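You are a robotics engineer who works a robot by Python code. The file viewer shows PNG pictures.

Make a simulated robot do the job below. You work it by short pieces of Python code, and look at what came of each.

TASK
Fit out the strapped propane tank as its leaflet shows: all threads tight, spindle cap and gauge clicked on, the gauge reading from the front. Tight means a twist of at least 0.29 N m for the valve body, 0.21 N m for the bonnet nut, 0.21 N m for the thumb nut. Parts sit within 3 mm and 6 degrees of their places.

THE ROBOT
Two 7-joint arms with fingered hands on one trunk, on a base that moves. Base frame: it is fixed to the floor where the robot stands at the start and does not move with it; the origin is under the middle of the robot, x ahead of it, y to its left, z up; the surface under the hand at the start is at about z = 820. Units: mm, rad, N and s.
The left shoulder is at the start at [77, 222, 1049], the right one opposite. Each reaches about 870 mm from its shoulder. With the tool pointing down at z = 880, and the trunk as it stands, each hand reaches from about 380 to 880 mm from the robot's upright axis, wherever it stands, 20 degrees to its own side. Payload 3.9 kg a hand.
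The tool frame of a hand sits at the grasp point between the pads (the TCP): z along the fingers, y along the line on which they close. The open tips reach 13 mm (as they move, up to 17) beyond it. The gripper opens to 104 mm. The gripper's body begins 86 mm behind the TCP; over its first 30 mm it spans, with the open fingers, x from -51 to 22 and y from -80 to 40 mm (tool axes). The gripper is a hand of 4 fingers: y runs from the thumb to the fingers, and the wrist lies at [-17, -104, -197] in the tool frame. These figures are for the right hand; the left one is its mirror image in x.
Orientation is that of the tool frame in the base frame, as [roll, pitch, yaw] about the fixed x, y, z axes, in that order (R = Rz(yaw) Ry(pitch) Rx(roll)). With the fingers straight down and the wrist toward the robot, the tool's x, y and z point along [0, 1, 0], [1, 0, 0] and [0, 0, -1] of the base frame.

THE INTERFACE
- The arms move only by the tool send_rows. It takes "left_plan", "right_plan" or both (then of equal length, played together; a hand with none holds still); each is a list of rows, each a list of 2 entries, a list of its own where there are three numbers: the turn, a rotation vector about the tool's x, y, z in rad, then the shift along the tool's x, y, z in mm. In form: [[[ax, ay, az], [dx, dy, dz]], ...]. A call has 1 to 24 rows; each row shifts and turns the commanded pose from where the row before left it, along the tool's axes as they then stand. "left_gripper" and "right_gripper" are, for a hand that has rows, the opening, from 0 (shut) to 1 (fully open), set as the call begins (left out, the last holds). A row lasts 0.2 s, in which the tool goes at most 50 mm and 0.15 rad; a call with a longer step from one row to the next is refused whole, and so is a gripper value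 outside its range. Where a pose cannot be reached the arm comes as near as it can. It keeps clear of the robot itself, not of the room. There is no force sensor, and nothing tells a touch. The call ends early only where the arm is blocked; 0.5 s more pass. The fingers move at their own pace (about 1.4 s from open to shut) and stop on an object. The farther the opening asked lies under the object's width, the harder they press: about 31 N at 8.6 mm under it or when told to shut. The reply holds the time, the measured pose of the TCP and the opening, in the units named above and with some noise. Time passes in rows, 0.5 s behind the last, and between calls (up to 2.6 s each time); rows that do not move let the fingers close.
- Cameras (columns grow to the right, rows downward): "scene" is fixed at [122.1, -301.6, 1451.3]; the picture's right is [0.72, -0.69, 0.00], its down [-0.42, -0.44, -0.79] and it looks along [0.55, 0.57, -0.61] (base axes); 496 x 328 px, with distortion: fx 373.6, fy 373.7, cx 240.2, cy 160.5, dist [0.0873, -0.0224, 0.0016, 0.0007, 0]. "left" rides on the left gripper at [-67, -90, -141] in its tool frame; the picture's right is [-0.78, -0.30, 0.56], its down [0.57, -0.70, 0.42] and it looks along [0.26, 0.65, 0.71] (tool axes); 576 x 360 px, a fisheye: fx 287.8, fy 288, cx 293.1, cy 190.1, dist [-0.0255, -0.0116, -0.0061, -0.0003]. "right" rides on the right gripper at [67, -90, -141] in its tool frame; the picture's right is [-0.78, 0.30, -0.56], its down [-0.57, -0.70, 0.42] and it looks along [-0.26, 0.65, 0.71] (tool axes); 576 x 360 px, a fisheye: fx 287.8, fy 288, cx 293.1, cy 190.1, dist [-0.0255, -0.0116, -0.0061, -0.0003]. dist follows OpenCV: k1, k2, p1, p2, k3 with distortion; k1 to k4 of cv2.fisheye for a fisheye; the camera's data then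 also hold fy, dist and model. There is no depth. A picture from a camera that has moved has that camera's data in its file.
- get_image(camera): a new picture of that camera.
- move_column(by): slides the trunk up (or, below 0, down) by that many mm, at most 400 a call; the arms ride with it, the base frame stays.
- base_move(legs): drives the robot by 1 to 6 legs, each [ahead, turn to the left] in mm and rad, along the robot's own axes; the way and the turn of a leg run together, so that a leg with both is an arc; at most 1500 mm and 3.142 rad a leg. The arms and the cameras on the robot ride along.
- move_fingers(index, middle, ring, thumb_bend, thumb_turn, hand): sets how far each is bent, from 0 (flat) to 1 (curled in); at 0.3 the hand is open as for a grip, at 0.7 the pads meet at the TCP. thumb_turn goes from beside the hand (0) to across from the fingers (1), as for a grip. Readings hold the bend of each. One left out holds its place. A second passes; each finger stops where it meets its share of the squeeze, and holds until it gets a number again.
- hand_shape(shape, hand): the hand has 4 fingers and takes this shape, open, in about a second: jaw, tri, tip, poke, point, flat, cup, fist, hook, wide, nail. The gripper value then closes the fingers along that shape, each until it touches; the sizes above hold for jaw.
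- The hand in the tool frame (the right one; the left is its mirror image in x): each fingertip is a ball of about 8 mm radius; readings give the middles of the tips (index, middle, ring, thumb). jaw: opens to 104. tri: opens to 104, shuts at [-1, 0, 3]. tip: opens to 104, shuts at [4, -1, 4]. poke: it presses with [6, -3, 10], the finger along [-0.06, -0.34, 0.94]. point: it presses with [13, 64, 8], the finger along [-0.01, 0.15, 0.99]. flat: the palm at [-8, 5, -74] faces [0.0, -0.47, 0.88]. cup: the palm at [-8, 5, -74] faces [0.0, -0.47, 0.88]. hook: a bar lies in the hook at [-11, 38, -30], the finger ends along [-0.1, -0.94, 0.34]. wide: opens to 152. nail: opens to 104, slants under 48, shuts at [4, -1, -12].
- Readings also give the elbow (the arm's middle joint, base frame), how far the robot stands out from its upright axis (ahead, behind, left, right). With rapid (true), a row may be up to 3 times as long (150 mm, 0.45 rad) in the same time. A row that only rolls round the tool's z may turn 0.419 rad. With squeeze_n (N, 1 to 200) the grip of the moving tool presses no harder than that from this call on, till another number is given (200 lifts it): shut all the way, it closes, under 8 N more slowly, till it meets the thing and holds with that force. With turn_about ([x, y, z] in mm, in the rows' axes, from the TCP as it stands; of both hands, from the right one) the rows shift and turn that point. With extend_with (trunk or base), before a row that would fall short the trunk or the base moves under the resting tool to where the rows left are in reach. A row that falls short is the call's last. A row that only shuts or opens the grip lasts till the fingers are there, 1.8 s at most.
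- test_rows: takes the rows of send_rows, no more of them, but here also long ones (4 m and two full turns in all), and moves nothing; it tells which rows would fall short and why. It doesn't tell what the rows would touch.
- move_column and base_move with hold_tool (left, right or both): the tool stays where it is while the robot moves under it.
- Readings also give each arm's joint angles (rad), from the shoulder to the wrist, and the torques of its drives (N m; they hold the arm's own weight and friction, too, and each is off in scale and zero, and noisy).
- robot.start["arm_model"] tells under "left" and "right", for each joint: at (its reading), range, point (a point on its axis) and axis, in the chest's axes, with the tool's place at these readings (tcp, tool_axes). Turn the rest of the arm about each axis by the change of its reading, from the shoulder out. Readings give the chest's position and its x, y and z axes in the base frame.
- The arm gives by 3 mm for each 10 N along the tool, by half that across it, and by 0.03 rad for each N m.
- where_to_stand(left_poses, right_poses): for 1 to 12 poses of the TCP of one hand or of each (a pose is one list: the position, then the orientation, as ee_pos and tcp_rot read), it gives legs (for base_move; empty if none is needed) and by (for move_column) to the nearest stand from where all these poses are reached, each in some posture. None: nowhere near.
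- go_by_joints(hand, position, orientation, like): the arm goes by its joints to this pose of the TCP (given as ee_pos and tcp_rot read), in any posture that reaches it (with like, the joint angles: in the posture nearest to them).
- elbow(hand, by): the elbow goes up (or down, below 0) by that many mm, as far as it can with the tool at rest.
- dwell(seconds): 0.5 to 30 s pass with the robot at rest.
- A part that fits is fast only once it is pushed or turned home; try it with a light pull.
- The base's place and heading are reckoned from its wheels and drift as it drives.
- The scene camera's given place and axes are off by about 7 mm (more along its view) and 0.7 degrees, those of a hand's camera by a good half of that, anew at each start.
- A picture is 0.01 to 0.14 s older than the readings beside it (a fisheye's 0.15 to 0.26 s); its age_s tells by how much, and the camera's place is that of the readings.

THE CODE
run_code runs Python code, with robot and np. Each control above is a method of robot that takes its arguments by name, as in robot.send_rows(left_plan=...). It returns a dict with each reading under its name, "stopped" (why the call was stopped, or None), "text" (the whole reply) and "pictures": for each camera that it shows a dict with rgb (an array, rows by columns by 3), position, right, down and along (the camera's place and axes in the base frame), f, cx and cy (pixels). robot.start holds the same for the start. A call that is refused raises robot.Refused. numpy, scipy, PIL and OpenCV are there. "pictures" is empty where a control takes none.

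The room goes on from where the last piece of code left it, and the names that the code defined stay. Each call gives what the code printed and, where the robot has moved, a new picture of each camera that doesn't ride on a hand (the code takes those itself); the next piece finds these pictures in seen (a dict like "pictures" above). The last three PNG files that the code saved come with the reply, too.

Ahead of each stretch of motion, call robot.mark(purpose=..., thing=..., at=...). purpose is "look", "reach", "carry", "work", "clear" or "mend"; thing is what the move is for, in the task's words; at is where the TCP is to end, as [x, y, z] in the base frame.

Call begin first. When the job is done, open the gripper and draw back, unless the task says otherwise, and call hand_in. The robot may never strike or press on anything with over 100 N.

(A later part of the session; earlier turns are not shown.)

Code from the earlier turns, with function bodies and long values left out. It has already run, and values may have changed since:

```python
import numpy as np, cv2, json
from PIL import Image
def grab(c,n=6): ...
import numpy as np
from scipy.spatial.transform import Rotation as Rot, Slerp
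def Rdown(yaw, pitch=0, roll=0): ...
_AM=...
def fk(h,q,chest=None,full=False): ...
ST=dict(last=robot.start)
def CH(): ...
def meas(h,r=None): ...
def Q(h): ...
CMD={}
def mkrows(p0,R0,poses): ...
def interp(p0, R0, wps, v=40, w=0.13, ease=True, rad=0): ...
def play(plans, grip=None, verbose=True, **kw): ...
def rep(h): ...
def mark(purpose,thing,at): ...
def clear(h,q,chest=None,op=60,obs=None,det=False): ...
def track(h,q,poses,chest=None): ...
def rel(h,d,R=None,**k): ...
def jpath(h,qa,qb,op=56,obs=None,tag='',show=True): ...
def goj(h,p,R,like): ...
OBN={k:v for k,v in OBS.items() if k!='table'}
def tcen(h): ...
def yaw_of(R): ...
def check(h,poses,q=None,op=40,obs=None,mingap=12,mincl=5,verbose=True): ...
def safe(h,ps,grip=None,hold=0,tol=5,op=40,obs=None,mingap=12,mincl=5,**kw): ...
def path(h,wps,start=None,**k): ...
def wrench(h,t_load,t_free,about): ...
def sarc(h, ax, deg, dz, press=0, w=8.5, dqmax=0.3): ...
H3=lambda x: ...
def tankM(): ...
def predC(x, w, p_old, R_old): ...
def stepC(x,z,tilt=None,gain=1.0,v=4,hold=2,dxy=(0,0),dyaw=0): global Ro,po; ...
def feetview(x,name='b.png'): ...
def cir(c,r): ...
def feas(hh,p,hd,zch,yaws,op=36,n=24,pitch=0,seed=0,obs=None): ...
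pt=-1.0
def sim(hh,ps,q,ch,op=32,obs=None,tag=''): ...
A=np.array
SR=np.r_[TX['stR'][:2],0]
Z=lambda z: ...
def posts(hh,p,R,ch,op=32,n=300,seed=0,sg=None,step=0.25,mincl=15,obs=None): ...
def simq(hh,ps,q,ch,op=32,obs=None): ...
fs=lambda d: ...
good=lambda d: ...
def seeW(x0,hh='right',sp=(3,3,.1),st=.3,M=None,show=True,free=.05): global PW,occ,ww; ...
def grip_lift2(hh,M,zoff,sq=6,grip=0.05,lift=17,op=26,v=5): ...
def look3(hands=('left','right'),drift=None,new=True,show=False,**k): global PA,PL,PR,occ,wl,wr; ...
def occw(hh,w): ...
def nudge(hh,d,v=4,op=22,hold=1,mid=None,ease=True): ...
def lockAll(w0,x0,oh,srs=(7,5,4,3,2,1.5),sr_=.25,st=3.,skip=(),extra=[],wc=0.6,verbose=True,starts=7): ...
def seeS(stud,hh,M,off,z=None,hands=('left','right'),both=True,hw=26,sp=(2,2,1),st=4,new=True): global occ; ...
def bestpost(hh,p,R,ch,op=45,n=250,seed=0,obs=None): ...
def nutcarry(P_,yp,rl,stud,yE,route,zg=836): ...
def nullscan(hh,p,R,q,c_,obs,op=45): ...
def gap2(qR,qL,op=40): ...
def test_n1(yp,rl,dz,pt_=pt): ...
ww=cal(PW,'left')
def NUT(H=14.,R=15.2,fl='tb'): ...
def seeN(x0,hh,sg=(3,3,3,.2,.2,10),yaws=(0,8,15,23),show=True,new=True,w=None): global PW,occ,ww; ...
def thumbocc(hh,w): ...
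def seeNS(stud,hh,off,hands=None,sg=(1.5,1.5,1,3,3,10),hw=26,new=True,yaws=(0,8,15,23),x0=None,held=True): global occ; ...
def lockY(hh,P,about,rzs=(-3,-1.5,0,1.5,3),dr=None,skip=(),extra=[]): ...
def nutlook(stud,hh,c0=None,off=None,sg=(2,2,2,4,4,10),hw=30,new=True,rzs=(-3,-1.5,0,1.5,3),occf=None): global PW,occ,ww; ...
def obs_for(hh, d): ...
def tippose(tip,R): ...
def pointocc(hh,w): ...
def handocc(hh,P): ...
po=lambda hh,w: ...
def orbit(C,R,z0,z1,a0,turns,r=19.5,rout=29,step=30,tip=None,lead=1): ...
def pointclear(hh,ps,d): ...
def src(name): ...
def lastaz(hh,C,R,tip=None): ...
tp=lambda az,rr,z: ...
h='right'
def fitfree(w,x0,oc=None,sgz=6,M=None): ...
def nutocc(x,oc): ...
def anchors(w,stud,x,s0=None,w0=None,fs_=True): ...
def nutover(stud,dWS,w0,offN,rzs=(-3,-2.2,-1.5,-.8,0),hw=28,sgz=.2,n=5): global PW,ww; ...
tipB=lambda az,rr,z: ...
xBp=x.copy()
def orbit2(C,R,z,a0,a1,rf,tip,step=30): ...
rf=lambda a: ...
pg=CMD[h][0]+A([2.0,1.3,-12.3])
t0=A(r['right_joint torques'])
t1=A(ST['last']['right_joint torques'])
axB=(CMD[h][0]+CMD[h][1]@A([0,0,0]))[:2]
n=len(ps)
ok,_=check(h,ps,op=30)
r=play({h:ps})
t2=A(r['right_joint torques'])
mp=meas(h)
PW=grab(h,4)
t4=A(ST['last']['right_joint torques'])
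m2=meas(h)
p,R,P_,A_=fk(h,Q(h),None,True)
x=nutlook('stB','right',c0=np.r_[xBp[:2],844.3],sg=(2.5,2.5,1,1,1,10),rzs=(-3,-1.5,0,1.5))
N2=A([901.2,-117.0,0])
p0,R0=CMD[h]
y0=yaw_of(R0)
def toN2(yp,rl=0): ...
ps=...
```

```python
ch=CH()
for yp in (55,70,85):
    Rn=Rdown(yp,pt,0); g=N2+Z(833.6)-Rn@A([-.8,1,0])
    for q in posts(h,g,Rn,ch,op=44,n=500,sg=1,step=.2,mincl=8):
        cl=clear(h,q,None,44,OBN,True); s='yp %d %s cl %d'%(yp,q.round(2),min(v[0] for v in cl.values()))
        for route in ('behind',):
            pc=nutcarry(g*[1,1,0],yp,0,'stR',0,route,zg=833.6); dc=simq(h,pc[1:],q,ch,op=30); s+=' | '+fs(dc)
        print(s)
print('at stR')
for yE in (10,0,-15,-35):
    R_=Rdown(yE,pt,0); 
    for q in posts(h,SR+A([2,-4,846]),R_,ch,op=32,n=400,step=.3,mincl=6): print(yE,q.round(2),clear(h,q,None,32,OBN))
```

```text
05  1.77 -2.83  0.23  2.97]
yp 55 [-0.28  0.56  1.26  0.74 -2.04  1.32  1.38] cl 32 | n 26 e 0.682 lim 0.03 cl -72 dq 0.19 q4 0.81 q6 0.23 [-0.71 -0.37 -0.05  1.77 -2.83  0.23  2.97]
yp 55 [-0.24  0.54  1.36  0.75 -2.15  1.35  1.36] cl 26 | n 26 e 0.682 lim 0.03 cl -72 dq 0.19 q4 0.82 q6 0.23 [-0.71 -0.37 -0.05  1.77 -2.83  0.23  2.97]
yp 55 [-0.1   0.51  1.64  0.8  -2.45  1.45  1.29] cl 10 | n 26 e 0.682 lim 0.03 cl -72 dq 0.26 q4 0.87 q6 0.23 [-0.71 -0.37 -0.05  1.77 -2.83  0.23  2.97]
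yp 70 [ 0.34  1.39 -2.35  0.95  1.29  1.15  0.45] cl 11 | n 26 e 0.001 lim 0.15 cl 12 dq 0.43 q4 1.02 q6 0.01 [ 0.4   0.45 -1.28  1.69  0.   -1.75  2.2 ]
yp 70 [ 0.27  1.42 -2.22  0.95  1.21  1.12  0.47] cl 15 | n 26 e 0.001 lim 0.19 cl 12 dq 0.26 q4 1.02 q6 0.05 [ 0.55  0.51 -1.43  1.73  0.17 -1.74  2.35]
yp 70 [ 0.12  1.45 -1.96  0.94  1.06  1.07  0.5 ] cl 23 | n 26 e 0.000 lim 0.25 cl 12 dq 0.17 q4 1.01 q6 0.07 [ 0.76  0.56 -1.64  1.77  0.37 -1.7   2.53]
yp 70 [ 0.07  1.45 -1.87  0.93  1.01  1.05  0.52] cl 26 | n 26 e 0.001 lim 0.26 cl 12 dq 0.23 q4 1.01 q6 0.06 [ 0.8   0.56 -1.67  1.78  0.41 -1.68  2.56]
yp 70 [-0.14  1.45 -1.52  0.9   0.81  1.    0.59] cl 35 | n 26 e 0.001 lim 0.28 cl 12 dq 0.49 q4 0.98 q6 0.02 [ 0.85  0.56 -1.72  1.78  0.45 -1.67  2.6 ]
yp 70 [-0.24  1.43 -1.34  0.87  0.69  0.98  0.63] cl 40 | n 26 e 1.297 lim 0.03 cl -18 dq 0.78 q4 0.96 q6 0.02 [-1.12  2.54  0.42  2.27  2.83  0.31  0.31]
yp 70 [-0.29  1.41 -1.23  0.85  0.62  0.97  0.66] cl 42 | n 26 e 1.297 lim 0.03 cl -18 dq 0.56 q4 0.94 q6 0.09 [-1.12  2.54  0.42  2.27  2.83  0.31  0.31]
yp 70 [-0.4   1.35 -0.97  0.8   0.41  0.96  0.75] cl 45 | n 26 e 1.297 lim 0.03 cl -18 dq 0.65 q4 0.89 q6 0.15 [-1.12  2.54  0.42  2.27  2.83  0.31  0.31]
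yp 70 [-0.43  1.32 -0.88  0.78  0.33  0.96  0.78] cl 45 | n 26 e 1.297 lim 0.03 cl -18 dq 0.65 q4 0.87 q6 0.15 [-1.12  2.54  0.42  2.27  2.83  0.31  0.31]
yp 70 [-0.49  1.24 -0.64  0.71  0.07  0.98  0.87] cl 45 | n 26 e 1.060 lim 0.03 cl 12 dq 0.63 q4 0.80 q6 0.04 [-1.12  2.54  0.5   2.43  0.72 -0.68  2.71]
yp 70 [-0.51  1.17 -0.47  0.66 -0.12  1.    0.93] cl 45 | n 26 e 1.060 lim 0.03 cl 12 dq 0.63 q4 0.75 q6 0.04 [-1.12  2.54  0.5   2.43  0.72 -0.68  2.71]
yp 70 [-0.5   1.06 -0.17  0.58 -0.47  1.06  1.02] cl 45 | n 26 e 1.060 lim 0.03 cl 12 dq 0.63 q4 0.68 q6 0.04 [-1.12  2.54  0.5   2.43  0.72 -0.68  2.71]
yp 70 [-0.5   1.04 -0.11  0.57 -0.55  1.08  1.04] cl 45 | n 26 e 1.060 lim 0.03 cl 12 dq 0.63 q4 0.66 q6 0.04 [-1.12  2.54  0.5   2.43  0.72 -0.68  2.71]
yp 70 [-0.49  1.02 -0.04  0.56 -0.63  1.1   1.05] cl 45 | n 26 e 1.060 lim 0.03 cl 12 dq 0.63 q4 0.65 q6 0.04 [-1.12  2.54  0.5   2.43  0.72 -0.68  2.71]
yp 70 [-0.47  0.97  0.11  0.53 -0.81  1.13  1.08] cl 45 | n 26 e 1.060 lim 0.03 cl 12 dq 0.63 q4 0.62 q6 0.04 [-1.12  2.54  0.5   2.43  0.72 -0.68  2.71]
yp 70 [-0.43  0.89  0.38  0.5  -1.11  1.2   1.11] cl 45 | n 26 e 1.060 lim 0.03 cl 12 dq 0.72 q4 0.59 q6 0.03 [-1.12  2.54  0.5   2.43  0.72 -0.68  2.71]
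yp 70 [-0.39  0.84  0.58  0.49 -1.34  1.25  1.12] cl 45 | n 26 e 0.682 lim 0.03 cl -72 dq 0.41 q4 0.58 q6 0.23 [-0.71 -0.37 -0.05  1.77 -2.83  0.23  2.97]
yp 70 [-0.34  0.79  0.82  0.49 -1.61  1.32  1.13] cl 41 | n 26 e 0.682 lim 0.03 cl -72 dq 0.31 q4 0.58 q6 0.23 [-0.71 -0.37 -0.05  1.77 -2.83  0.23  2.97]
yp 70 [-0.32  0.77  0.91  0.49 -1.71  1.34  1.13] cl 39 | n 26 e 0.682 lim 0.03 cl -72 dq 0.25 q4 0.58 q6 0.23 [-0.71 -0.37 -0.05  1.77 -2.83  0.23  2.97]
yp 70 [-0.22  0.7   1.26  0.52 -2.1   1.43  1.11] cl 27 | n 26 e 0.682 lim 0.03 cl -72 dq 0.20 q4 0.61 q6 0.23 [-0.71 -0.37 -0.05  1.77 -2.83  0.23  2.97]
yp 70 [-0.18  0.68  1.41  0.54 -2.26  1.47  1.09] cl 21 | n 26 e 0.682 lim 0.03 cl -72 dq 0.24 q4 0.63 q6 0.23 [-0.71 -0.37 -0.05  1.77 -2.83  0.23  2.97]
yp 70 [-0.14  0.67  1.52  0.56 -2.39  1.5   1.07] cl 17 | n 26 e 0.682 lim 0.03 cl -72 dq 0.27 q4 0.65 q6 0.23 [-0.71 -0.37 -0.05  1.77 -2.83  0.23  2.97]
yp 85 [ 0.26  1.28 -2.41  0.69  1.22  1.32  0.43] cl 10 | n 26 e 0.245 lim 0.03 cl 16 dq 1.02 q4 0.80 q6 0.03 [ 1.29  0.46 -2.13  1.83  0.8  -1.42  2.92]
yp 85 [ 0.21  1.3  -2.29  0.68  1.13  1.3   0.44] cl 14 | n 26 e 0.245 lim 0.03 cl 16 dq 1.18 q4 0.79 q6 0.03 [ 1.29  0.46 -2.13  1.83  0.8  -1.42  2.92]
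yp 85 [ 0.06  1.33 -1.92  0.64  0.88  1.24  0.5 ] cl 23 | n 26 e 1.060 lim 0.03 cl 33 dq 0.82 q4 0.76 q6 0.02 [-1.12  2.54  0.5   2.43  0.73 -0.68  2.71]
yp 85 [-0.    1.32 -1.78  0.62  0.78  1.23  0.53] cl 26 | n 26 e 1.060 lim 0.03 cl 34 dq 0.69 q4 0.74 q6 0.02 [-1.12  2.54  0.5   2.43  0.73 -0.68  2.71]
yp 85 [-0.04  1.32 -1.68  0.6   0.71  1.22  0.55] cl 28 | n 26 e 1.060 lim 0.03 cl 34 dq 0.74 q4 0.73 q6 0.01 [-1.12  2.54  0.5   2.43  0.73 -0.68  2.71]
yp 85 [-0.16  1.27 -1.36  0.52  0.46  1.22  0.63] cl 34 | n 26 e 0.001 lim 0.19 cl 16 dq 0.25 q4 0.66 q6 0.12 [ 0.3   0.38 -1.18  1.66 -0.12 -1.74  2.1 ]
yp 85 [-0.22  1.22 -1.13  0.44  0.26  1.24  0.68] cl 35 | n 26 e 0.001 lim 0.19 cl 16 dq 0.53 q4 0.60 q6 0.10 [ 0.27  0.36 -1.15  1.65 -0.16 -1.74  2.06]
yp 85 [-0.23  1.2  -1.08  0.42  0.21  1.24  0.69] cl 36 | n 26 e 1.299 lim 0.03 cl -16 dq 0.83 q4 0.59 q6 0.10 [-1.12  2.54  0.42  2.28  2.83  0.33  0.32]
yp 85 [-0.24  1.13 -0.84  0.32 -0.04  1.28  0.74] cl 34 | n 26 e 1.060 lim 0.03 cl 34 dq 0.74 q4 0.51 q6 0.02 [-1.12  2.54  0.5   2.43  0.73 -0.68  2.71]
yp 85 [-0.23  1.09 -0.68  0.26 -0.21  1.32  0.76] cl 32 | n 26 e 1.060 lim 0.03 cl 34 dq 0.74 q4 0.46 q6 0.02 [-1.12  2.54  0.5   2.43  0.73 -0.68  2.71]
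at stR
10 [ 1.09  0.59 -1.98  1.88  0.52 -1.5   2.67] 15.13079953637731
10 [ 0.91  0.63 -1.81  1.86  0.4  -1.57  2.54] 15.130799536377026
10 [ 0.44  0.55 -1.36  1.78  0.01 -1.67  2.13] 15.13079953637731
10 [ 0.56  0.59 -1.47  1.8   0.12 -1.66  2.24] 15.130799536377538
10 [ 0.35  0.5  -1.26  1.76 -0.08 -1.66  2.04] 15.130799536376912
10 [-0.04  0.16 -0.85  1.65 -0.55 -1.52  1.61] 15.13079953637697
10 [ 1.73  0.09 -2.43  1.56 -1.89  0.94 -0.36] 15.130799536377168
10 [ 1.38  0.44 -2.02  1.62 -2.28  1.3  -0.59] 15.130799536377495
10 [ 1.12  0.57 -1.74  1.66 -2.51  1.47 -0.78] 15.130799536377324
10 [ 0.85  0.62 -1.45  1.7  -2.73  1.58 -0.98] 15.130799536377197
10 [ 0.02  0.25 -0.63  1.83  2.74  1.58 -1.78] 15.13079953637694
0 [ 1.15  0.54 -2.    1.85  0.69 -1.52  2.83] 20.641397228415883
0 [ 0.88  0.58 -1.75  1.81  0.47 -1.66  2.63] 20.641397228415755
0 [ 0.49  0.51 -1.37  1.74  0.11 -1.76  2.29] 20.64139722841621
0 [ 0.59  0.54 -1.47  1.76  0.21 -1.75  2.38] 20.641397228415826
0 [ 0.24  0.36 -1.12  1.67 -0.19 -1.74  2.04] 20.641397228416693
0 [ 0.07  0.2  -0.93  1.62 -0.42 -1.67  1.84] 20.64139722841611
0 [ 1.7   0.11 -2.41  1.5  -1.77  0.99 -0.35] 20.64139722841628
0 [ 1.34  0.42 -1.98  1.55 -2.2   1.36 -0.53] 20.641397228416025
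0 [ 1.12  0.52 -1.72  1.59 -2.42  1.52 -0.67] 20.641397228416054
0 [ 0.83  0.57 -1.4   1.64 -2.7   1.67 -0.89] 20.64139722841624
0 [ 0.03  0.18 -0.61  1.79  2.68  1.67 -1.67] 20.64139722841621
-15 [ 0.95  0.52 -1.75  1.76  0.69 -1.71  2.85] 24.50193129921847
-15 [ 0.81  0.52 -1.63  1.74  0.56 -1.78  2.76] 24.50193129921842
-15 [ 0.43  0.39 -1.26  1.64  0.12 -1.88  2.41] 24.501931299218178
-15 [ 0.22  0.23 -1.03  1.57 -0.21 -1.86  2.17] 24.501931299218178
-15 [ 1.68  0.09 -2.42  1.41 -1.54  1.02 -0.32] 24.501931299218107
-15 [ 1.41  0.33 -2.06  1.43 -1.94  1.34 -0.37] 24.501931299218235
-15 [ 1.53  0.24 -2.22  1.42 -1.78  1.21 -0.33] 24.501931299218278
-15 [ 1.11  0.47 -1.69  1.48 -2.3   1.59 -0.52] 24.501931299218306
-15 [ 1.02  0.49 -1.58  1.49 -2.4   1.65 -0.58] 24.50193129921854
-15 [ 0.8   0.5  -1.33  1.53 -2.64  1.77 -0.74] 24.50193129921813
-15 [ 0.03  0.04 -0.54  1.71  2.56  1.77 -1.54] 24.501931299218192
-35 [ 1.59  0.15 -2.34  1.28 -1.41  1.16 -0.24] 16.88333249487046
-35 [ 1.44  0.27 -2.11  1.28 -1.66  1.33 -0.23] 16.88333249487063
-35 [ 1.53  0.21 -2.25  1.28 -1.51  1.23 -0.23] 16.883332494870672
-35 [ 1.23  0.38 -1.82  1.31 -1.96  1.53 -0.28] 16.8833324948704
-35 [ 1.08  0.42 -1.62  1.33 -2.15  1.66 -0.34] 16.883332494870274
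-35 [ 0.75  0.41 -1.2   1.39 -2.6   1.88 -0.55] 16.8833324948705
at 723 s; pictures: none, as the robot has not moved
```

```python
print(_AM[h]['rng'].round(2).tolist())
def prof(ps,q,op=44,ev=2):
    tr=track(h,q,ps)
    for i,((p_,R_),(q_,e)) in enumerate(zip(ps,tr)):
        if i%ev==0 or i==len(ps)-1: print(i,p_.round(),round(yaw_of(R_)),q_.round(2),'%.3f'%e,clear(h,q_,None,op,OBN,True))
def toN2b(ys,yp=70):
    Rn=Rdown(yp,pt,0); g=N2+Z(833.6)-Rn@A([-.8,1,0])
    wps=[(p0+A([1,0,30]),R0,14),(A([790,570,935.]),Rdown(ys[0],pt),35),(A([890,400,1010.]),Rdown(ys[1],pt)),(A([925,230,1030.]),Rdown(ys[2],pt)),(A([930,10,1025.]),Rdown(ys[3],pt)),(g+[14,22,130],Rn,38)]
    return path(h,wps,v=45,rad=1.2),g,Rn
ps,g,Rn=toN2b((68,70,70,70)); prof(ps,Q(h))
ps,g,Rn=toN2b((80,95,95,78)); prof(ps,Q(h))
```

```text
[[-1.15, 2.97], [-0.4, 2.57], [-2.57, 2.57], [0.03, 2.51], [-2.86, 2.86], [-2.01, 2.01], [-3.0, 3.0]]
0 [731. 619. 852.] 66 [ 1.3   0.67 -2.19  1.33  0.21 -0.38  2.03] 0.000 {'leaf': (61, 12), 'collar': (14, 35), 'tank': (51, 32), 'vbody': (70, 41), 'wheel': (52, 41), 'cap': (48, 41)}
2 [743. 609. 884.] 66 [ 1.38  0.75 -2.22  1.45  0.24 -0.38  2.01] 0.000 {'leaf': (68, 13), 'collar': (33, 35)}
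4 [780. 576. 924.] 68 [ 1.48  0.92 -2.27  1.57  0.22 -0.3   1.96] 0.000 {'leaf': (58, 15)}
6 [822. 516. 959.] 69 [ 1.54  1.15 -2.33  1.69  0.15 -0.2   1.9 ] 0.000 {'leaf': (32, 17)}
8 [864. 445. 990.] 69 [ 1.61  1.39 -2.41  1.76  0.07 -0.07  1.82] 0.000 {'leaf': (49, 17)}
10 [ 896.  368. 1013.] 70 [ 1.71  1.62 -2.54  1.78 -0.05  0.08  1.78] 0.001 {'leaf': (48, 41)}
12 [ 914.  282. 1024.] 70 [ 1.71  1.87 -2.54  1.75 -0.29  0.26  1.82] 0.001 {'leaf': (63, 41)}
14 [ 925.  195. 1029.] 70 [ 1.69  2.08 -2.54  1.7  -0.35  0.42  1.69] 0.000 {'leaf': (71, 41)}
16 [ 928.  107. 1027.] 70 [ 1.64  2.22 -2.54  1.63 -0.29  0.57  1.49] 0.000 {'leaf': (69, 41)}
18 [ 928.   22. 1021.] 70 [ 1.47  2.24 -2.54  1.53 -0.03  0.7   1.19] 0.001 {'leaf': (62, 41)}
20 [921. -48. 991.] 70 [ 1.14  2.07 -2.54  1.45  0.49  0.83  0.78] 0.000 {'leaf': (32, 41)}
22 [914. -96. 964.] 70 [ 0.87  1.89 -2.54  1.34  0.83  1.    0.57] 0.000 {'leaf': (35, 41)}
0 [731. 619. 852.] 66 [ 1.3   0.67 -2.19  1.33  0.21 -0.38  2.03] 0.000 {'leaf': (61, 12), 'collar': (14, 35), 'tank': (51, 32), 'vbody': (70, 41), 'wheel': (52, 41), 'cap': (48, 41)}
2 [743. 609. 884.] 68 [ 1.38  0.75 -2.21  1.44  0.22 -0.36  2.  ] 0.000 {'leaf': (67, 13), 'collar': (33, 35)}
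4 [780. 576. 924.] 78 [ 1.44  0.94 -2.24  1.5   0.11 -0.14  1.89] 0.000 {'leaf': (52, 15), 'collar': (77, 21)}
6 [822. 516. 959.] 85 [ 1.47  1.17 -2.24  1.57 -0.01  0.06  1.78] 0.000 {'leaf': (42, 17)}
8 [864. 445. 990.] 91 [ 1.47  1.4  -2.24  1.59 -0.09  0.28  1.64] 0.000 {'leaf': (39, 41)}
10 [ 896.  368. 1013.] 95 [ 1.47  1.59 -2.25  1.58 -0.14  0.47  1.5 ] 0.000 {'leaf': (61, 41)}
12 [ 914.  282. 1024.] 95 [ 1.44  1.78 -2.27  1.59 -0.17  0.6   1.39] 0.000 {'leaf': (78, 41), 'wall': (79, 18)}
14 [ 925.  195. 1029.] 92 [ 1.4   1.94 -2.3   1.58 -0.15  0.7   1.27] 0.000 {'wall': (75, 18)}
16 [ 928.  107. 1027.] 85 [ 1.36  2.08 -2.36  1.56 -0.07  0.75  1.17] 0.000 {'leaf': (78, 41)}
18 [ 928.   22. 1021.] 79 [ 1.35  2.15 -2.48  1.48  0.07  0.81  1.04] 0.000 {'leaf': (67, 41)}
20 [921. -48. 991.] 74 [ 1.12  2.05 -2.54  1.42  0.48  0.88  0.75] 0.000 {'leaf': (35, 41)}
22 [914. -96. 964.] 70 [ 0.87  1.89 -2.54  1.34  0.83  1.    0.57] 0.000 {'leaf': (35, 41)}
at 723 s; pictures: none, as the robot has not moved
```

```python
wps=[(p0+A([1,0,30]),R0,14),(A([790,570,937.]),Rdown(80,pt),35),(A([890,400,1012.]),Rdown(95,pt)),(A([925,230,1030.]),Rdown(95,pt)),(A([928,20,1025.]),Rdown(82,pt)),(A([922,-40,1005.]),Rdown(76,pt),35)]
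ps=path(h,wps,v=45,rad=1.2); print(len(ps)); t=robot.test_rows(right_plan=mkrows(*CMD[h],ps)); print(t['text'][:400])
d=simq(h,ps,Q(h),CH(),op=44); print(fs(d))
mark('reach','thumb nut',g)
r=play({h:ps},{h:0.42}); print(r['right_elbow'],clear(h,Q(h),None,44,OBN,True))
x2,o2=seeN(np.r_[N2[:2],834.3],h,sg=(6,6,.3,.2,.2,10))
Image.fromarray(cv2.resize(PW['rgb'],None,fx=2,fy=2,interpolation=cv2.INTER_CUBIC)).save('c.png')
ps2=path(h,[(g+[10,14,85],Rn,35),(g+Z(30),Rn,20),(g,Rn,10)],rad=1); prof(ps2,Q(h))
```

```text
21
every row is in reach
right fingertips at the last pose, as now bent (base frame): [[919.0, -8.0, 1002.0], [939.0, -13.0, 1002.0], [948.0, -54.0, 1062.0], [912.0, -73.0, 1004.0]]
n 21 e 0.000 lim 0.03 cl 14 dq 0.16 q4 1.33 q6 0.03 [ 1.19  2.09 -2.54  1.41  0.34  0.89  0.82]
right t 727.6 pos [ 921.3  -42.8 1006.2] err [-0.7 -2.8  1.2] rot err [ 0.2 -0.2 -0.3] w 43.5 q [ 0.79  2.07 -2.2   1.47  0.48  0.9   0.74]
[671.7, -69.3, 1452.9] {'leaf': (48, 41)}
nut [ 899.58 -120.15  834.28   -0.01    0.01   19.28] score 58 in tool [  1.3  -78.97 172.99] tcp [ 920.1  -41.7 1006.3]
0 [920. -50. 991.] 75 [ 0.78  2.02 -2.25  1.44  0.56  0.91  0.7 ] 0.000 {'leaf': (36, 41)}
2 [912. -90. 936.] 71 [ 0.68  1.81 -2.39  1.32  0.91  1.01  0.51] 0.000 {'leaf': (27, 41)}
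4 [ 905. -110.  892.] 70 [ 0.54  1.63 -2.41  1.19  1.13  1.1   0.44] 0.000 {'leaf': (46, 15), 'leafbase': (78, 20), 'peg': (76, 18)}
6 [ 900. -117.  859.] 70 [ 0.43  1.5  -2.4   1.08  1.24  1.14  0.43] 0.000 {'leaf': (27, 14), 'leafbase': (53, 20), 'peg': (70, 18)}
8 [ 900. -118.  839.] 70 [ 0.37  1.41 -2.38  0.98  1.29  1.16  0.44] 0.000 {'leaf': (14, 13), 'leafbase': (45, 20), 'peg': (69, 18)}
9 [ 900. -118.  834.] 70 [ 0.35  1.39 -2.38  0.96  1.3   1.16  0.44] 0.001 {'leaf': (10, 13), 'leafbase': (45, 20), 'peg': (69, 18)}
at 728 s; pictures: scene, b.png, c.png
```

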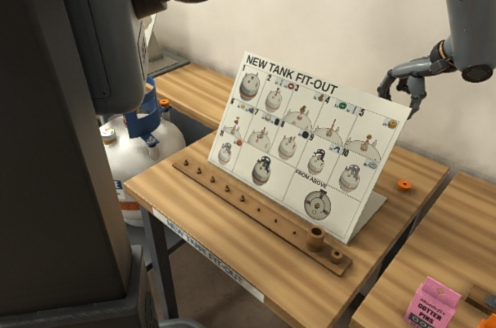

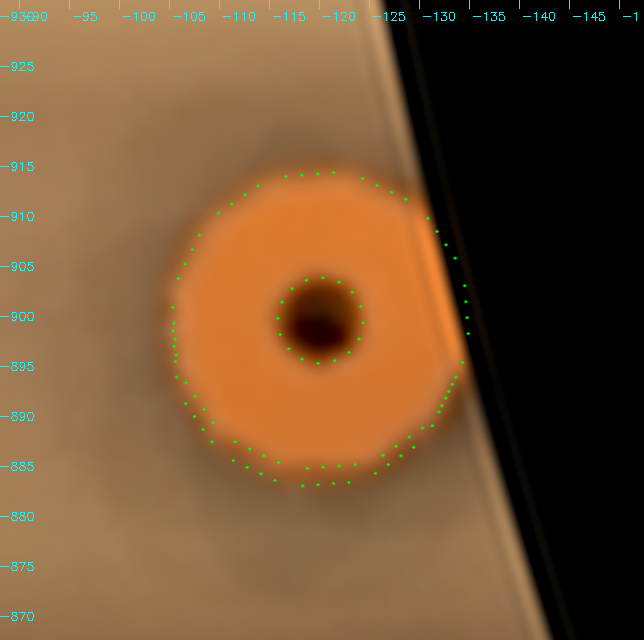

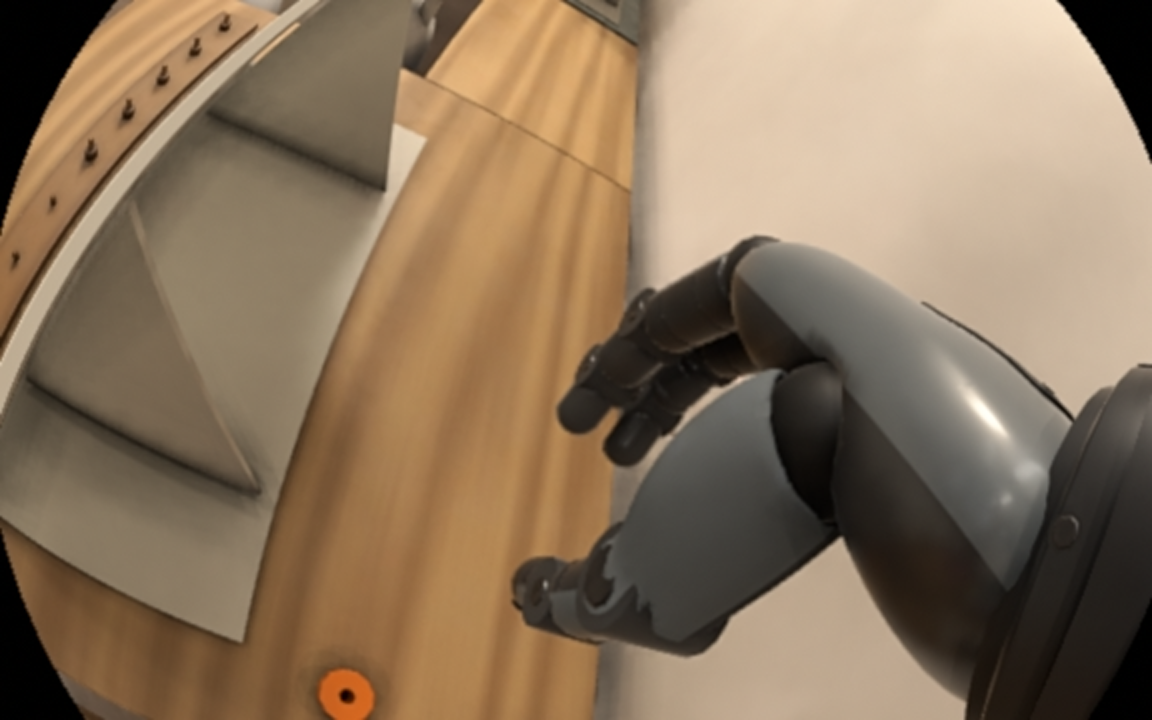

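```python
N2=A([900.3,-118.6,0]); g=N2+Z(833.6)-Rn@A([-.8,1,0])
ps2=path(h,[(g+[10,14,85],Rn,35),(g+Z(30),Rn,20),(g,Rn,10)],rad=1)
el=lambda q:fk(h,q,None,True)[2][3]
print(el(Q(h)).round())
for q in posts(h,*CMD[h],CH(),op=44,n=500,sg=1,step=.15,mincl=8):
    if -2.3<q[2]<-1.2:
        d=simq(h,ps2,q,CH(),op=44); print(q.round(2),el(q).round(),fs(d),clear(h,d['q'],None,44,OBN,True))
```

```text
[ 674.  -70. 1451.]
[ 0.81  2.06 -2.22  1.46  0.47  0.9   0.76] [ 675.  -69. 1449.] n 10 e 0.001 lim 0.12 cl 10 dq 0.19 q4 0.96 q6 0.91 [ 0.36  1.39 -2.4   0.96  1.32  1.17  0.44] {'leaf': (10, 13), 'leafbase': (44, 20), 'peg': (68, 18)}
[ 0.67  2.06 -2.1   1.47  0.51  0.9   0.74] [ 678.  -66. 1451.] n 10 e 0.001 lim 0.26 cl 14 dq 0.16 q4 0.96 q6 0.91 [ 0.3   1.41 -2.28  0.96  1.25  1.14  0.45] {'leaf': (14, 13), 'leafbase': (44, 20), 'peg': (68, 18)}
[ 0.45  2.05 -1.91  1.49  0.56  0.91  0.71] [ 682.  -61. 1453.] n 10 e 0.001 lim 0.49 cl 20 dq 0.12 q4 0.95 q6 0.92 [ 0.18  1.44 -2.07  0.95  1.13  1.09  0.48] {'leaf': (21, 13), 'leafbase': (44, 20), 'peg': (68, 18)}
[ 0.55  2.05 -1.99  1.48  0.54  0.91  0.72] [ 680.  -63. 1452.] n 10 e 0.001 lim 0.39 cl 18 dq 0.14 q4 0.95 q6 0.92 [ 0.24  1.43 -2.17  0.95  1.18  1.11  0.47] {'leaf': (18, 13), 'leafbase': (44, 20), 'peg': (68, 18)}
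[ 0.29  2.05 -1.77  1.5   0.6   0.92  0.7 ] [ 684.  -58. 1454.] n 10 e 0.001 lim 0.55 cl 20 dq 0.10 q4 0.94 q6 0.92 [ 0.1   1.46 -1.92  0.94  1.05  1.06  0.5 ] {'leaf': (25, 13), 'leafbase': (44, 20), 'peg': (68, 18)}
[ 0.15  2.05 -1.64  1.5   0.64  0.92  0.68] [ 686.  -55. 1455.] n 10 e 0.001 lim 0.55 cl 20 dq 0.09 q4 0.93 q6 0.93 [ 0.01  1.46 -1.78  0.93  0.97  1.04  0.53] {'leaf': (29, 13), 'leafbase': (44, 20), 'peg': (68, 18)}
[ 0.07  2.05 -1.57  1.5   0.66  0.93  0.67] [ 688.  -53. 1456.] n 10 e 0.001 lim 0.55 cl 20 dq 0.09 q4 0.93 q6 0.93 [-0.03  1.46 -1.7   0.93  0.92  1.03  0.54] {'leaf': (31, 13), 'leafbase': (44, 20), 'peg': (68, 18)}
[-0.17  2.06 -1.37  1.51  0.72  0.94  0.65] [ 691.  -47. 1457.] n 10 e 0.001 lim 0.55 cl 20 dq 0.09 q4 0.90 q6 0.94 [-0.17  1.45 -1.47  0.9   0.79  0.99  0.59] {'leaf': (37, 13), 'leafbase': (44, 20), 'peg': (68, 18)}
at 728 s; pictures: none, as the robot has not moved
```

```python
pa=g+A([4,0,55])
for q in posts(h,pa,Rn,CH(),op=44,n=600,sg=1,step=.1,mincl=8):
    if -2.05<q[2]<-1.6:
        print(q.round(2)); jpath(h,Q(h),q,44,OBN)
        d=simq(h,interp(pa,Rn,[(g,Rn,8)]),q,CH(),op=44); print('   ',fs(d))
        if abs(q[2]+1.82)<.06: qa=q
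print(qa)
```

```text
[ 0.15  1.66 -1.92  1.15  0.98  1.04  0.5 ]
 clear 25 at 15 {'leaf': (25, 41)} dev 14 sink 0 tilt 1
    n 8 e 0.001 lim 0.64 cl 25 dq 0.04 q4 0.94 q6 1.05 [ 0.1   1.46 -1.92  0.94  1.05  1.06  0.5 ]
[ 0.08  1.66 -1.83  1.14  0.94  1.03  0.51]
 clear 25 at 16 {'leaf': (25, 41)} dev 16 sink 0 tilt 1
    n 8 e 0.001 lim 0.73 cl 27 dq 0.04 q4 0.94 q6 1.03 [ 0.04  1.46 -1.83  0.94  1.    1.05  0.52]
[-0.02  1.66 -1.7   1.14  0.9   1.02  0.53]
 clear 25 at 16 {'leaf': (25, 41)} dev 18 sink 0 tilt 2
    n 8 e 0.001 lim 0.86 cl 31 dq 0.04 q4 0.93 q6 1.02 [-0.03  1.46 -1.71  0.93  0.93  1.03  0.54]
[ 0.07670881  1.66049971 -1.82695062  1.14425879  0.94442953  1.03220287  0.51251824]
at 728 s; pictures: none, as the robot has not moved
```

```python
r=goj(h,pa,Rn,qa)
x2,o2=seeN(np.r_[N2[:2],834.3],h,sg=(6,6,.3,.2,.2,10)); w_a=dict(ww)
Image.fromarray(cv2.resize(PW['rgb'],None,fx=2,fy=2,interpolation=cv2.INTER_CUBIC)).save('c.png')
```

```text
right t 729.6 pos [ 903.2 -119.9  888.6] err [-0.  -0.6 -0. ] rot err [-0.2  0.2 -0.1] w 43.5 q [ 0.04  1.66 -1.78  1.14  0.92  1.02  0.53]
{'leaf': (58, 41), 'leafbase': (75, 20), 'peg': (66, 18)}
nut [ 904.04 -117.68  834.3    -0.      0.     18.75] score 67 in tool [ 2.01  2.95 54.83] tcp [ 905.4 -120.1  889.2]
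at 730 s; pictures: scene, b.png, c.png
```

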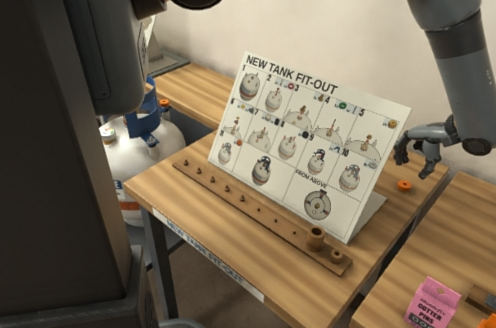

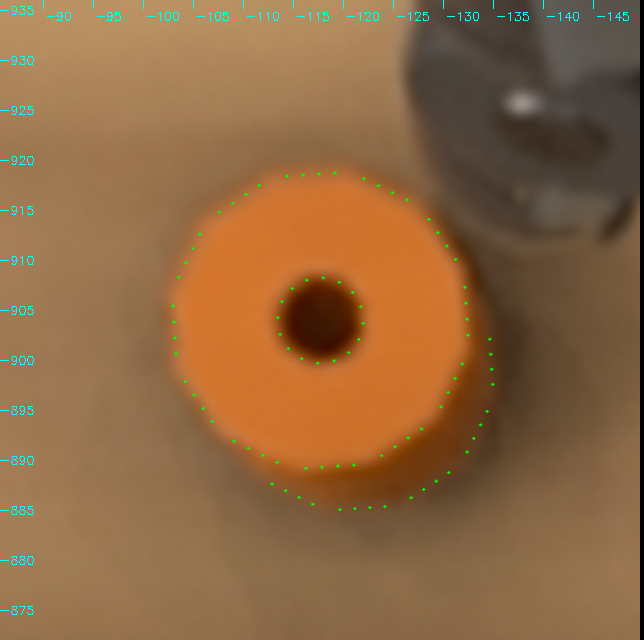

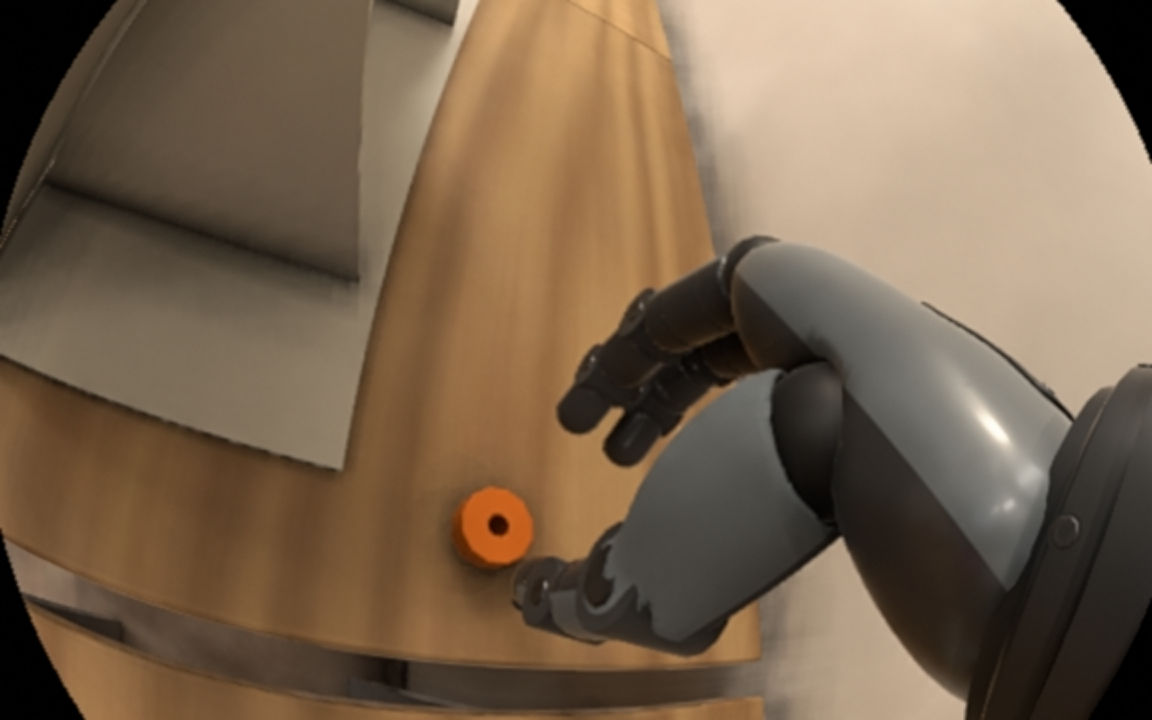

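```python
R=CMD[h][1]; d=R@(o2-A([-1.2,1.6,-0.3])); pg=CMD[h][0]+d; print(d.round(1),pg.round(1))
ps=path(h,[(CMD[h][0]+np.r_[d[:2],d[2]*.7],None,14),(pg,None,7)],rad=.6)
r=safe(h,ps,hold=1,op=44)
x2,o2=seeN(np.r_[x2[:2],834.3],h,sg=(3,3,.3,.2,.2,10)); w_b=dict(ww); print(tcen(h))
assert np.abs(o2[:2]-[-1.2,1.6]).max()<3.5
rel(h,[0,0,0],grip=0.05,squeeze_n=8,verbose=False); rep(h); print(tcen(h),ST['last']['right_fingertips'])
x2,o2=seeN(np.r_[x2[:2],834.3],h,sg=(3,3,.3,.2,.2,10)); w_c=dict(ww)
```

```text
[ -2.9   1.5 -55.1] [ 900.3 -117.8  833.5]
right t 731.3 pos [ 900.7 -115.8  834.5] err [0.4 2.  1. ] rot err [-0.2  0.2 -0. ] w 43.5 q [ 0.01  1.46 -1.77  0.93  0.95  1.03  0.54]
nut [ 902.31 -116.73  834.32   -0.01   -0.01   -7.38] score 48 in tool [-2.01  0.98 -1.11] tcp [ 900.1 -117.   833.2]
(array([-1.9,  1.2]), 30.7, array([4.5, 3.7, 3.4]))
right t 732.6 pos [ 900.8 -115.9  834.5] err [0.5 1.9 1. ] rot err [0.3 0.  0. ] w 23.5 q [ 0.01  1.46 -1.76  0.93  0.96  1.04  0.53]
(array([-1.4,  0.3]), 20.6, array([3.5, 4.5, 2. ])) [[7.9, 18.7, 3.5], [-11.0, 18.5, 4.5], [-30.3, -6.8, -58.1], [-0.1, -20.3, 2.0]]
nut [ 904.13 -115.34  834.34   -0.01   -0.     20.16] score 31 in tool [-1.4   3.09 -0.63] tcp [ 901.8 -117.8  833.7]
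at 733 s; pictures: scene, b.png
```

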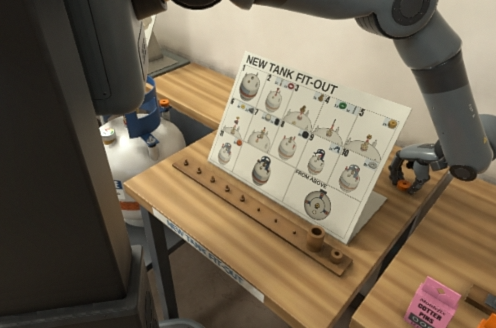

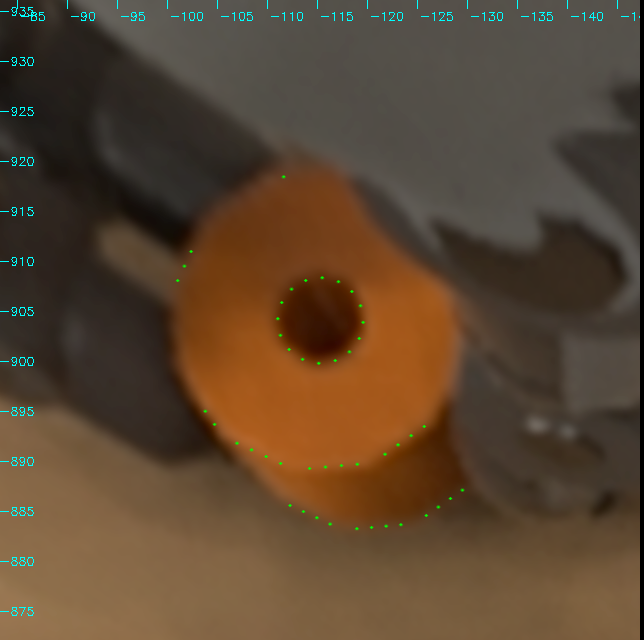

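```python
offN=A([-1.0,2.45,-1.65]); P_=CMD[h][0]*[1,1,0]; zg=CMD[h][0][2]
def carryR(ys,yE=5,x3_=890):
    RE=Rdown(yE,pt); pe=SR+A([2.5,-4,886])-RE@(offN*[1,1,0]); R_=lambda y:Rdown(y,pt)
    wps=[(P_+Z(zg+25),None,10),(P_+[13,6,925],R_(70)),(A([928,10,1028.]),R_(ys[0])),(A([925,230,1030.]),R_(ys[1])),(A([x3_,400,1012.]),R_(ys[2])),(A([740,455,962.]),R_(ys[3])),(A([610,445,912.]),R_(yE+4),35),(pe,RE,14)]
    return path(h,wps,v=45,rad=1.2),pe,RE
for ys in ((63,49,35,18),(70,65,55,30),(75,80,70,35),(70,70,70,40),(60,40,25,12)):
    ps,pe,RE=carryR(ys); d=simq(h,ps[1:],Q(h),CH(),op=30); sub=ps[::2]+([ps[-1]] if len(ps)%2==0 else [])
    t=robot.test_rows(right_plan=mkrows(*CMD[h],sub)); print(ys,fs(d),'|',t['text'].split('\n')[0][:200])
```

```text
(63, 49, 35, 18) n 28 e 0.001 lim 0.30 cl 11 dq 0.29 q4 1.01 q6 0.02 [ 0.92  0.65 -1.72  1.95  0.47 -1.7   2.56] | every row is in reach
(70, 65, 55, 30) n 28 e 0.179 lim 0.03 cl 14 dq 1.80 q4 1.01 q6 0.04 [ 1.37  0.56 -2.11  1.99  0.78 -1.46  2.87] | every row is in reach
(75, 80, 70, 35) n 29 e 0.145 lim 0.03 cl 17 dq 1.30 q4 1.01 q6 0.04 [ 1.36  0.56 -2.1   1.99  0.77 -1.46  2.86] | right hand would fall short: row 11, 12, 13, 14, 15, 16 (row 11: joint 5, 7 at its end (1 is at the shoulder); short by 42.0 mm and 0.157 rad; another posture of the arm reaches the last pose; with ex
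(70, 70, 70, 40) n 29 e 0.122 lim 0.03 cl 14 dq 1.52 q4 1.01 q6 0.03 [ 1.35  0.56 -2.1   1.99  0.77 -1.47  2.86] | right hand would fall short: row 11, 12, 13, 14, 15, 16 (row 11: joint 5, 7 at its end (1 is at the shoulder); short by 39.0 mm and 0.122 rad; another posture of the arm reaches the last pose; with ex
(60, 40, 25, 12) n 28 e 0.001 lim 0.20 cl 9 dq 0.48 q4 1.01 q6 0.02 [ 1.27  0.6  -2.02  1.99  0.71 -1.53  2.8 ] | every row is in reach
at 733 s; pictures: scene
```

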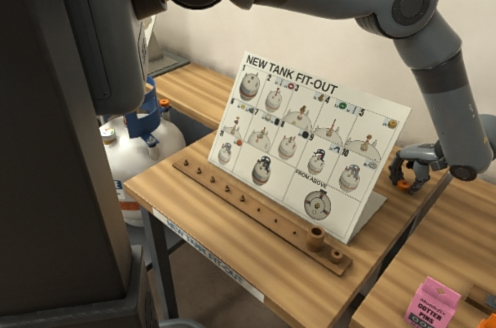

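```python
ps,pe,RE=carryR((63,49,35,18)); prof(ps,Q(h),op=30,ev=1)
print(OBN['leaf'],OBN['wall'])
```

```text
0 [ 900. -118.  838.] 70 [ 0.01  1.48 -1.76  0.96  0.95  1.03  0.53] 0.000 {'leaf': (32, 13), 'leafbase': (43, 20), 'peg': (69, 18)}
1 [ 901. -118.  849.] 70 [ 0.02  1.53 -1.76  1.01  0.95  1.02  0.52] 0.000 {'leaf': (37, 14), 'leafbase': (47, 20), 'peg': (69, 18)}
2 [ 903. -116.  870.] 70 [ 0.03  1.6  -1.76  1.09  0.93  1.01  0.52] 0.000 {'leaf': (46, 14), 'leafbase': (59, 20), 'peg': (70, 18)}
3 [ 908. -110.  901.] 70 [ 0.05  1.71 -1.75  1.2   0.9   1.    0.54] 0.000 {'leaf': (47, 41), 'peg': (77, 18)}
4 [915. -91. 936.] 69 [ 0.09  1.84 -1.73  1.34  0.85  0.94  0.57] 0.000 {'leaf': (24, 41)}
5 [919. -62. 968.] 67 [ 0.14  1.97 -1.7   1.5   0.82  0.85  0.63] 0.000 {'leaf': (11, 41)}
6 [923. -27. 996.] 65 [ 0.18  2.08 -1.65  1.63  0.78  0.76  0.7 ] 0.000 {'leaf': (35, 41)}
7 [ 926.   10. 1017.] 63 [ 0.22  2.16 -1.59  1.75  0.75  0.65  0.78] 0.000 {'leaf': (55, 41)}
8 [ 927.   51. 1027.] 60 [ 0.25  2.2  -1.52  1.85  0.76  0.52  0.84] 0.000 {'leaf': (65, 41)}
9 [ 927.   95. 1029.] 58 [ 0.3   2.2  -1.46  1.95  0.8   0.36  0.87] 0.000 {'leaf': (67, 41)}
10 [ 926.  140. 1029.] 55 [ 0.38  2.18 -1.42  2.02  0.86  0.18  0.87] 0.001 {'leaf': (67, 41)}
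11 [ 925.  185. 1029.] 52 [ 0.65  2.12 -1.55  2.07  0.9  -0.02  0.86] 0.001 {'leaf': (67, 41)}
12 [ 922.  229. 1028.] 49 [ 0.94  2.04 -1.77  2.08  0.7  -0.17  1.09] 0.000 {'leaf': (65, 41)}
13 [ 916.  274. 1025.] 45 [ 1.03  1.95 -1.81  2.09  0.57 -0.31  1.3 ] 0.001 {'leaf': (61, 41)}
14 [ 907.  317. 1021.] 42 [ 1.07  1.84 -1.79  2.08  0.53 -0.45  1.44] 0.000 {'leaf': (55, 41)}
15 [ 897.  360. 1016.] 38 [ 1.09  1.72 -1.76  2.07  0.53 -0.59  1.54] 0.000 {'leaf': (57, 17)}
16 [ 876.  393. 1008.] 35 [ 1.1   1.61 -1.74  2.07  0.51 -0.73  1.66] 0.000 {'leaf': (46, 19)}
17 [845. 416. 997.] 30 [ 1.09  1.52 -1.72  2.1   0.48 -0.89  1.8 ] 0.000 {'leaf': (39, 19)}
18 [805. 431. 984.] 25 [ 1.07  1.42 -1.72  2.14  0.45 -1.05  1.95] 0.000 {'leaf': (52, 19)}
19 [766. 444. 970.] 21 [ 1.06  1.3  -1.72  2.16  0.44 -1.21  2.08] 0.000 {'leaf': (75, 39)}
20 [729. 451. 957.] 17 [ 1.04  1.19 -1.72  2.17  0.43 -1.34  2.2 ] 0.000 {}
21 [695. 452. 945.] 15 [ 1.01  1.1  -1.73  2.18  0.42 -1.44  2.29] 0.000 {}
22 [663. 449. 932.] 13 [ 0.99  1.01 -1.74  2.18  0.41 -1.53  2.38] 0.000 {'collar': (75, 20)}
23 [633. 448. 920.] 10 [ 0.96  0.92 -1.75  2.16  0.4  -1.61  2.45] 0.000 {'collar': (65, 21)}
24 [612. 451. 911.] 9 [ 0.94  0.84 -1.75  2.13  0.41 -1.66  2.51] 0.000 {'collar': (56, 21)}
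25 [601. 459. 903.] 8 [ 0.93  0.78 -1.75  2.09  0.43 -1.69  2.53] 0.000 {'collar': (46, 21)}
26 [594. 469. 896.] 7 [ 0.93  0.73 -1.74  2.03  0.44 -1.69  2.54] 0.000 {'collar': (35, 22)}
27 [588. 480. 889.] 6 [ 0.92  0.68 -1.73  1.98  0.46 -1.7   2.55] 0.000 {'collar': (25, 22)}
28 [584. 485. 886.] 5 [ 0.92  0.65 -1.72  1.95  0.47 -1.7   2.56] 0.001 {'collar': (19, 22), 'wheel': (76, 21)}
(array([723.721958  , 104.53248677, 953.87010301]), array([[ 0.03085842,  0.50139344, -0.86466894],
       [-0.99952377,  0.01547958, -0.02669503],
       [ 0.        ,  0.86508092,  0.50163233]]), array([211., 151.,   4.])) (array([1172.25246654,  137.78514296, 1000.        ]), array([[ 0.99954516, -0.03015737,  0.        ],
       [ 0.03015737,  0.99954516,  0.        ],
       [ 0.        ,  0.        ,  1.        ]]), array([ 100., 2000., 1000.]))
at 733 s; pictures: none, as the robot has not moved
```

```python
RE=Rdown(5,pt); pe=SR+A([2.5,-4,886])-RE@(offN*[1,1,0]); R_=lambda y:Rdown(y,pt)
wps=[(P_+Z(zg+25),None,10),(P_+[32,6,925],R_(71)),(A([945,10,1030.]),R_(65)),(A([928,230,1030.]),R_(49)),(A([890,400,1012.]),R_(35)),(A([740,455,962.]),R_(18)),(A([610,445,912.]),R_(9),35),(pe,RE,14)]
ps=path(h,wps,v=45,rad=1.2); d=simq(h,ps[1:],Q(h),CH(),op=30); print(fs(d))
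t=robot.test_rows(right_plan=mkrows(*CMD[h],ps[:22]+[ps[25],ps[-1]])); print(t['text'].split('\n')[0][:300])
assert d['cl']>17 and t['text'].startswith('every row')
mark('carry','thumb nut',pe)
r=play({h:ps+[ps[-1]]}); print(tcen(h),clear(h,Q(h),None,30,OBN,True))
x=nutlook('stR','right',off=offN,sg=(1.5,1.5,.3,2,2,10),hw=40)
Image.fromarray(cv2.resize(PW['rgb'],None,fx=2,fy=2,interpolation=cv2.INTER_CUBIC)).save('c.png')
PL=grab('left',4); Image.fromarray(cv2.resize(PL['rgb'],None,fx=2,fy=2,interpolation=cv2.INTER_CUBIC)).save('b.png')
```

```text
n 29 e 0.001 lim 0.24 cl 19 dq 0.18 q4 1.01 q6 0.05 [ 0.74  0.63 -1.56  1.93  0.33 -1.77  2.42]
every row is in reach
right t 739.7 pos [583.3 485.6 887.1] err [-1.   0.8  1.1] rot err [-0.1  0.2  0.2] w 20.8 q [ 0.75  0.64 -1.57  1.94  0.33 -1.77  2.42]
(array([0.1, 0. ]), 20.2, array([3.5, 3.9, 3.2])) {'leaf': (66, 5), 'collar': (19, 22), 'wheel': (76, 22)}
lock inl [415, 352, 363, 348, 284] / 874 tcp [581.7 489.4 887.1] yaw 4.2 (cmd 5.0) cmd-real [ 2.6 -4.6 -1. ]
nut [582.73 489.17 888.55   0.18   0.78   7.19] score 50 in tool [-0.28  0.93 -1.52] to stud [-1.57  1.17 46.85]
at 740 s; pictures: scene, a.png, c.png, b.png
```

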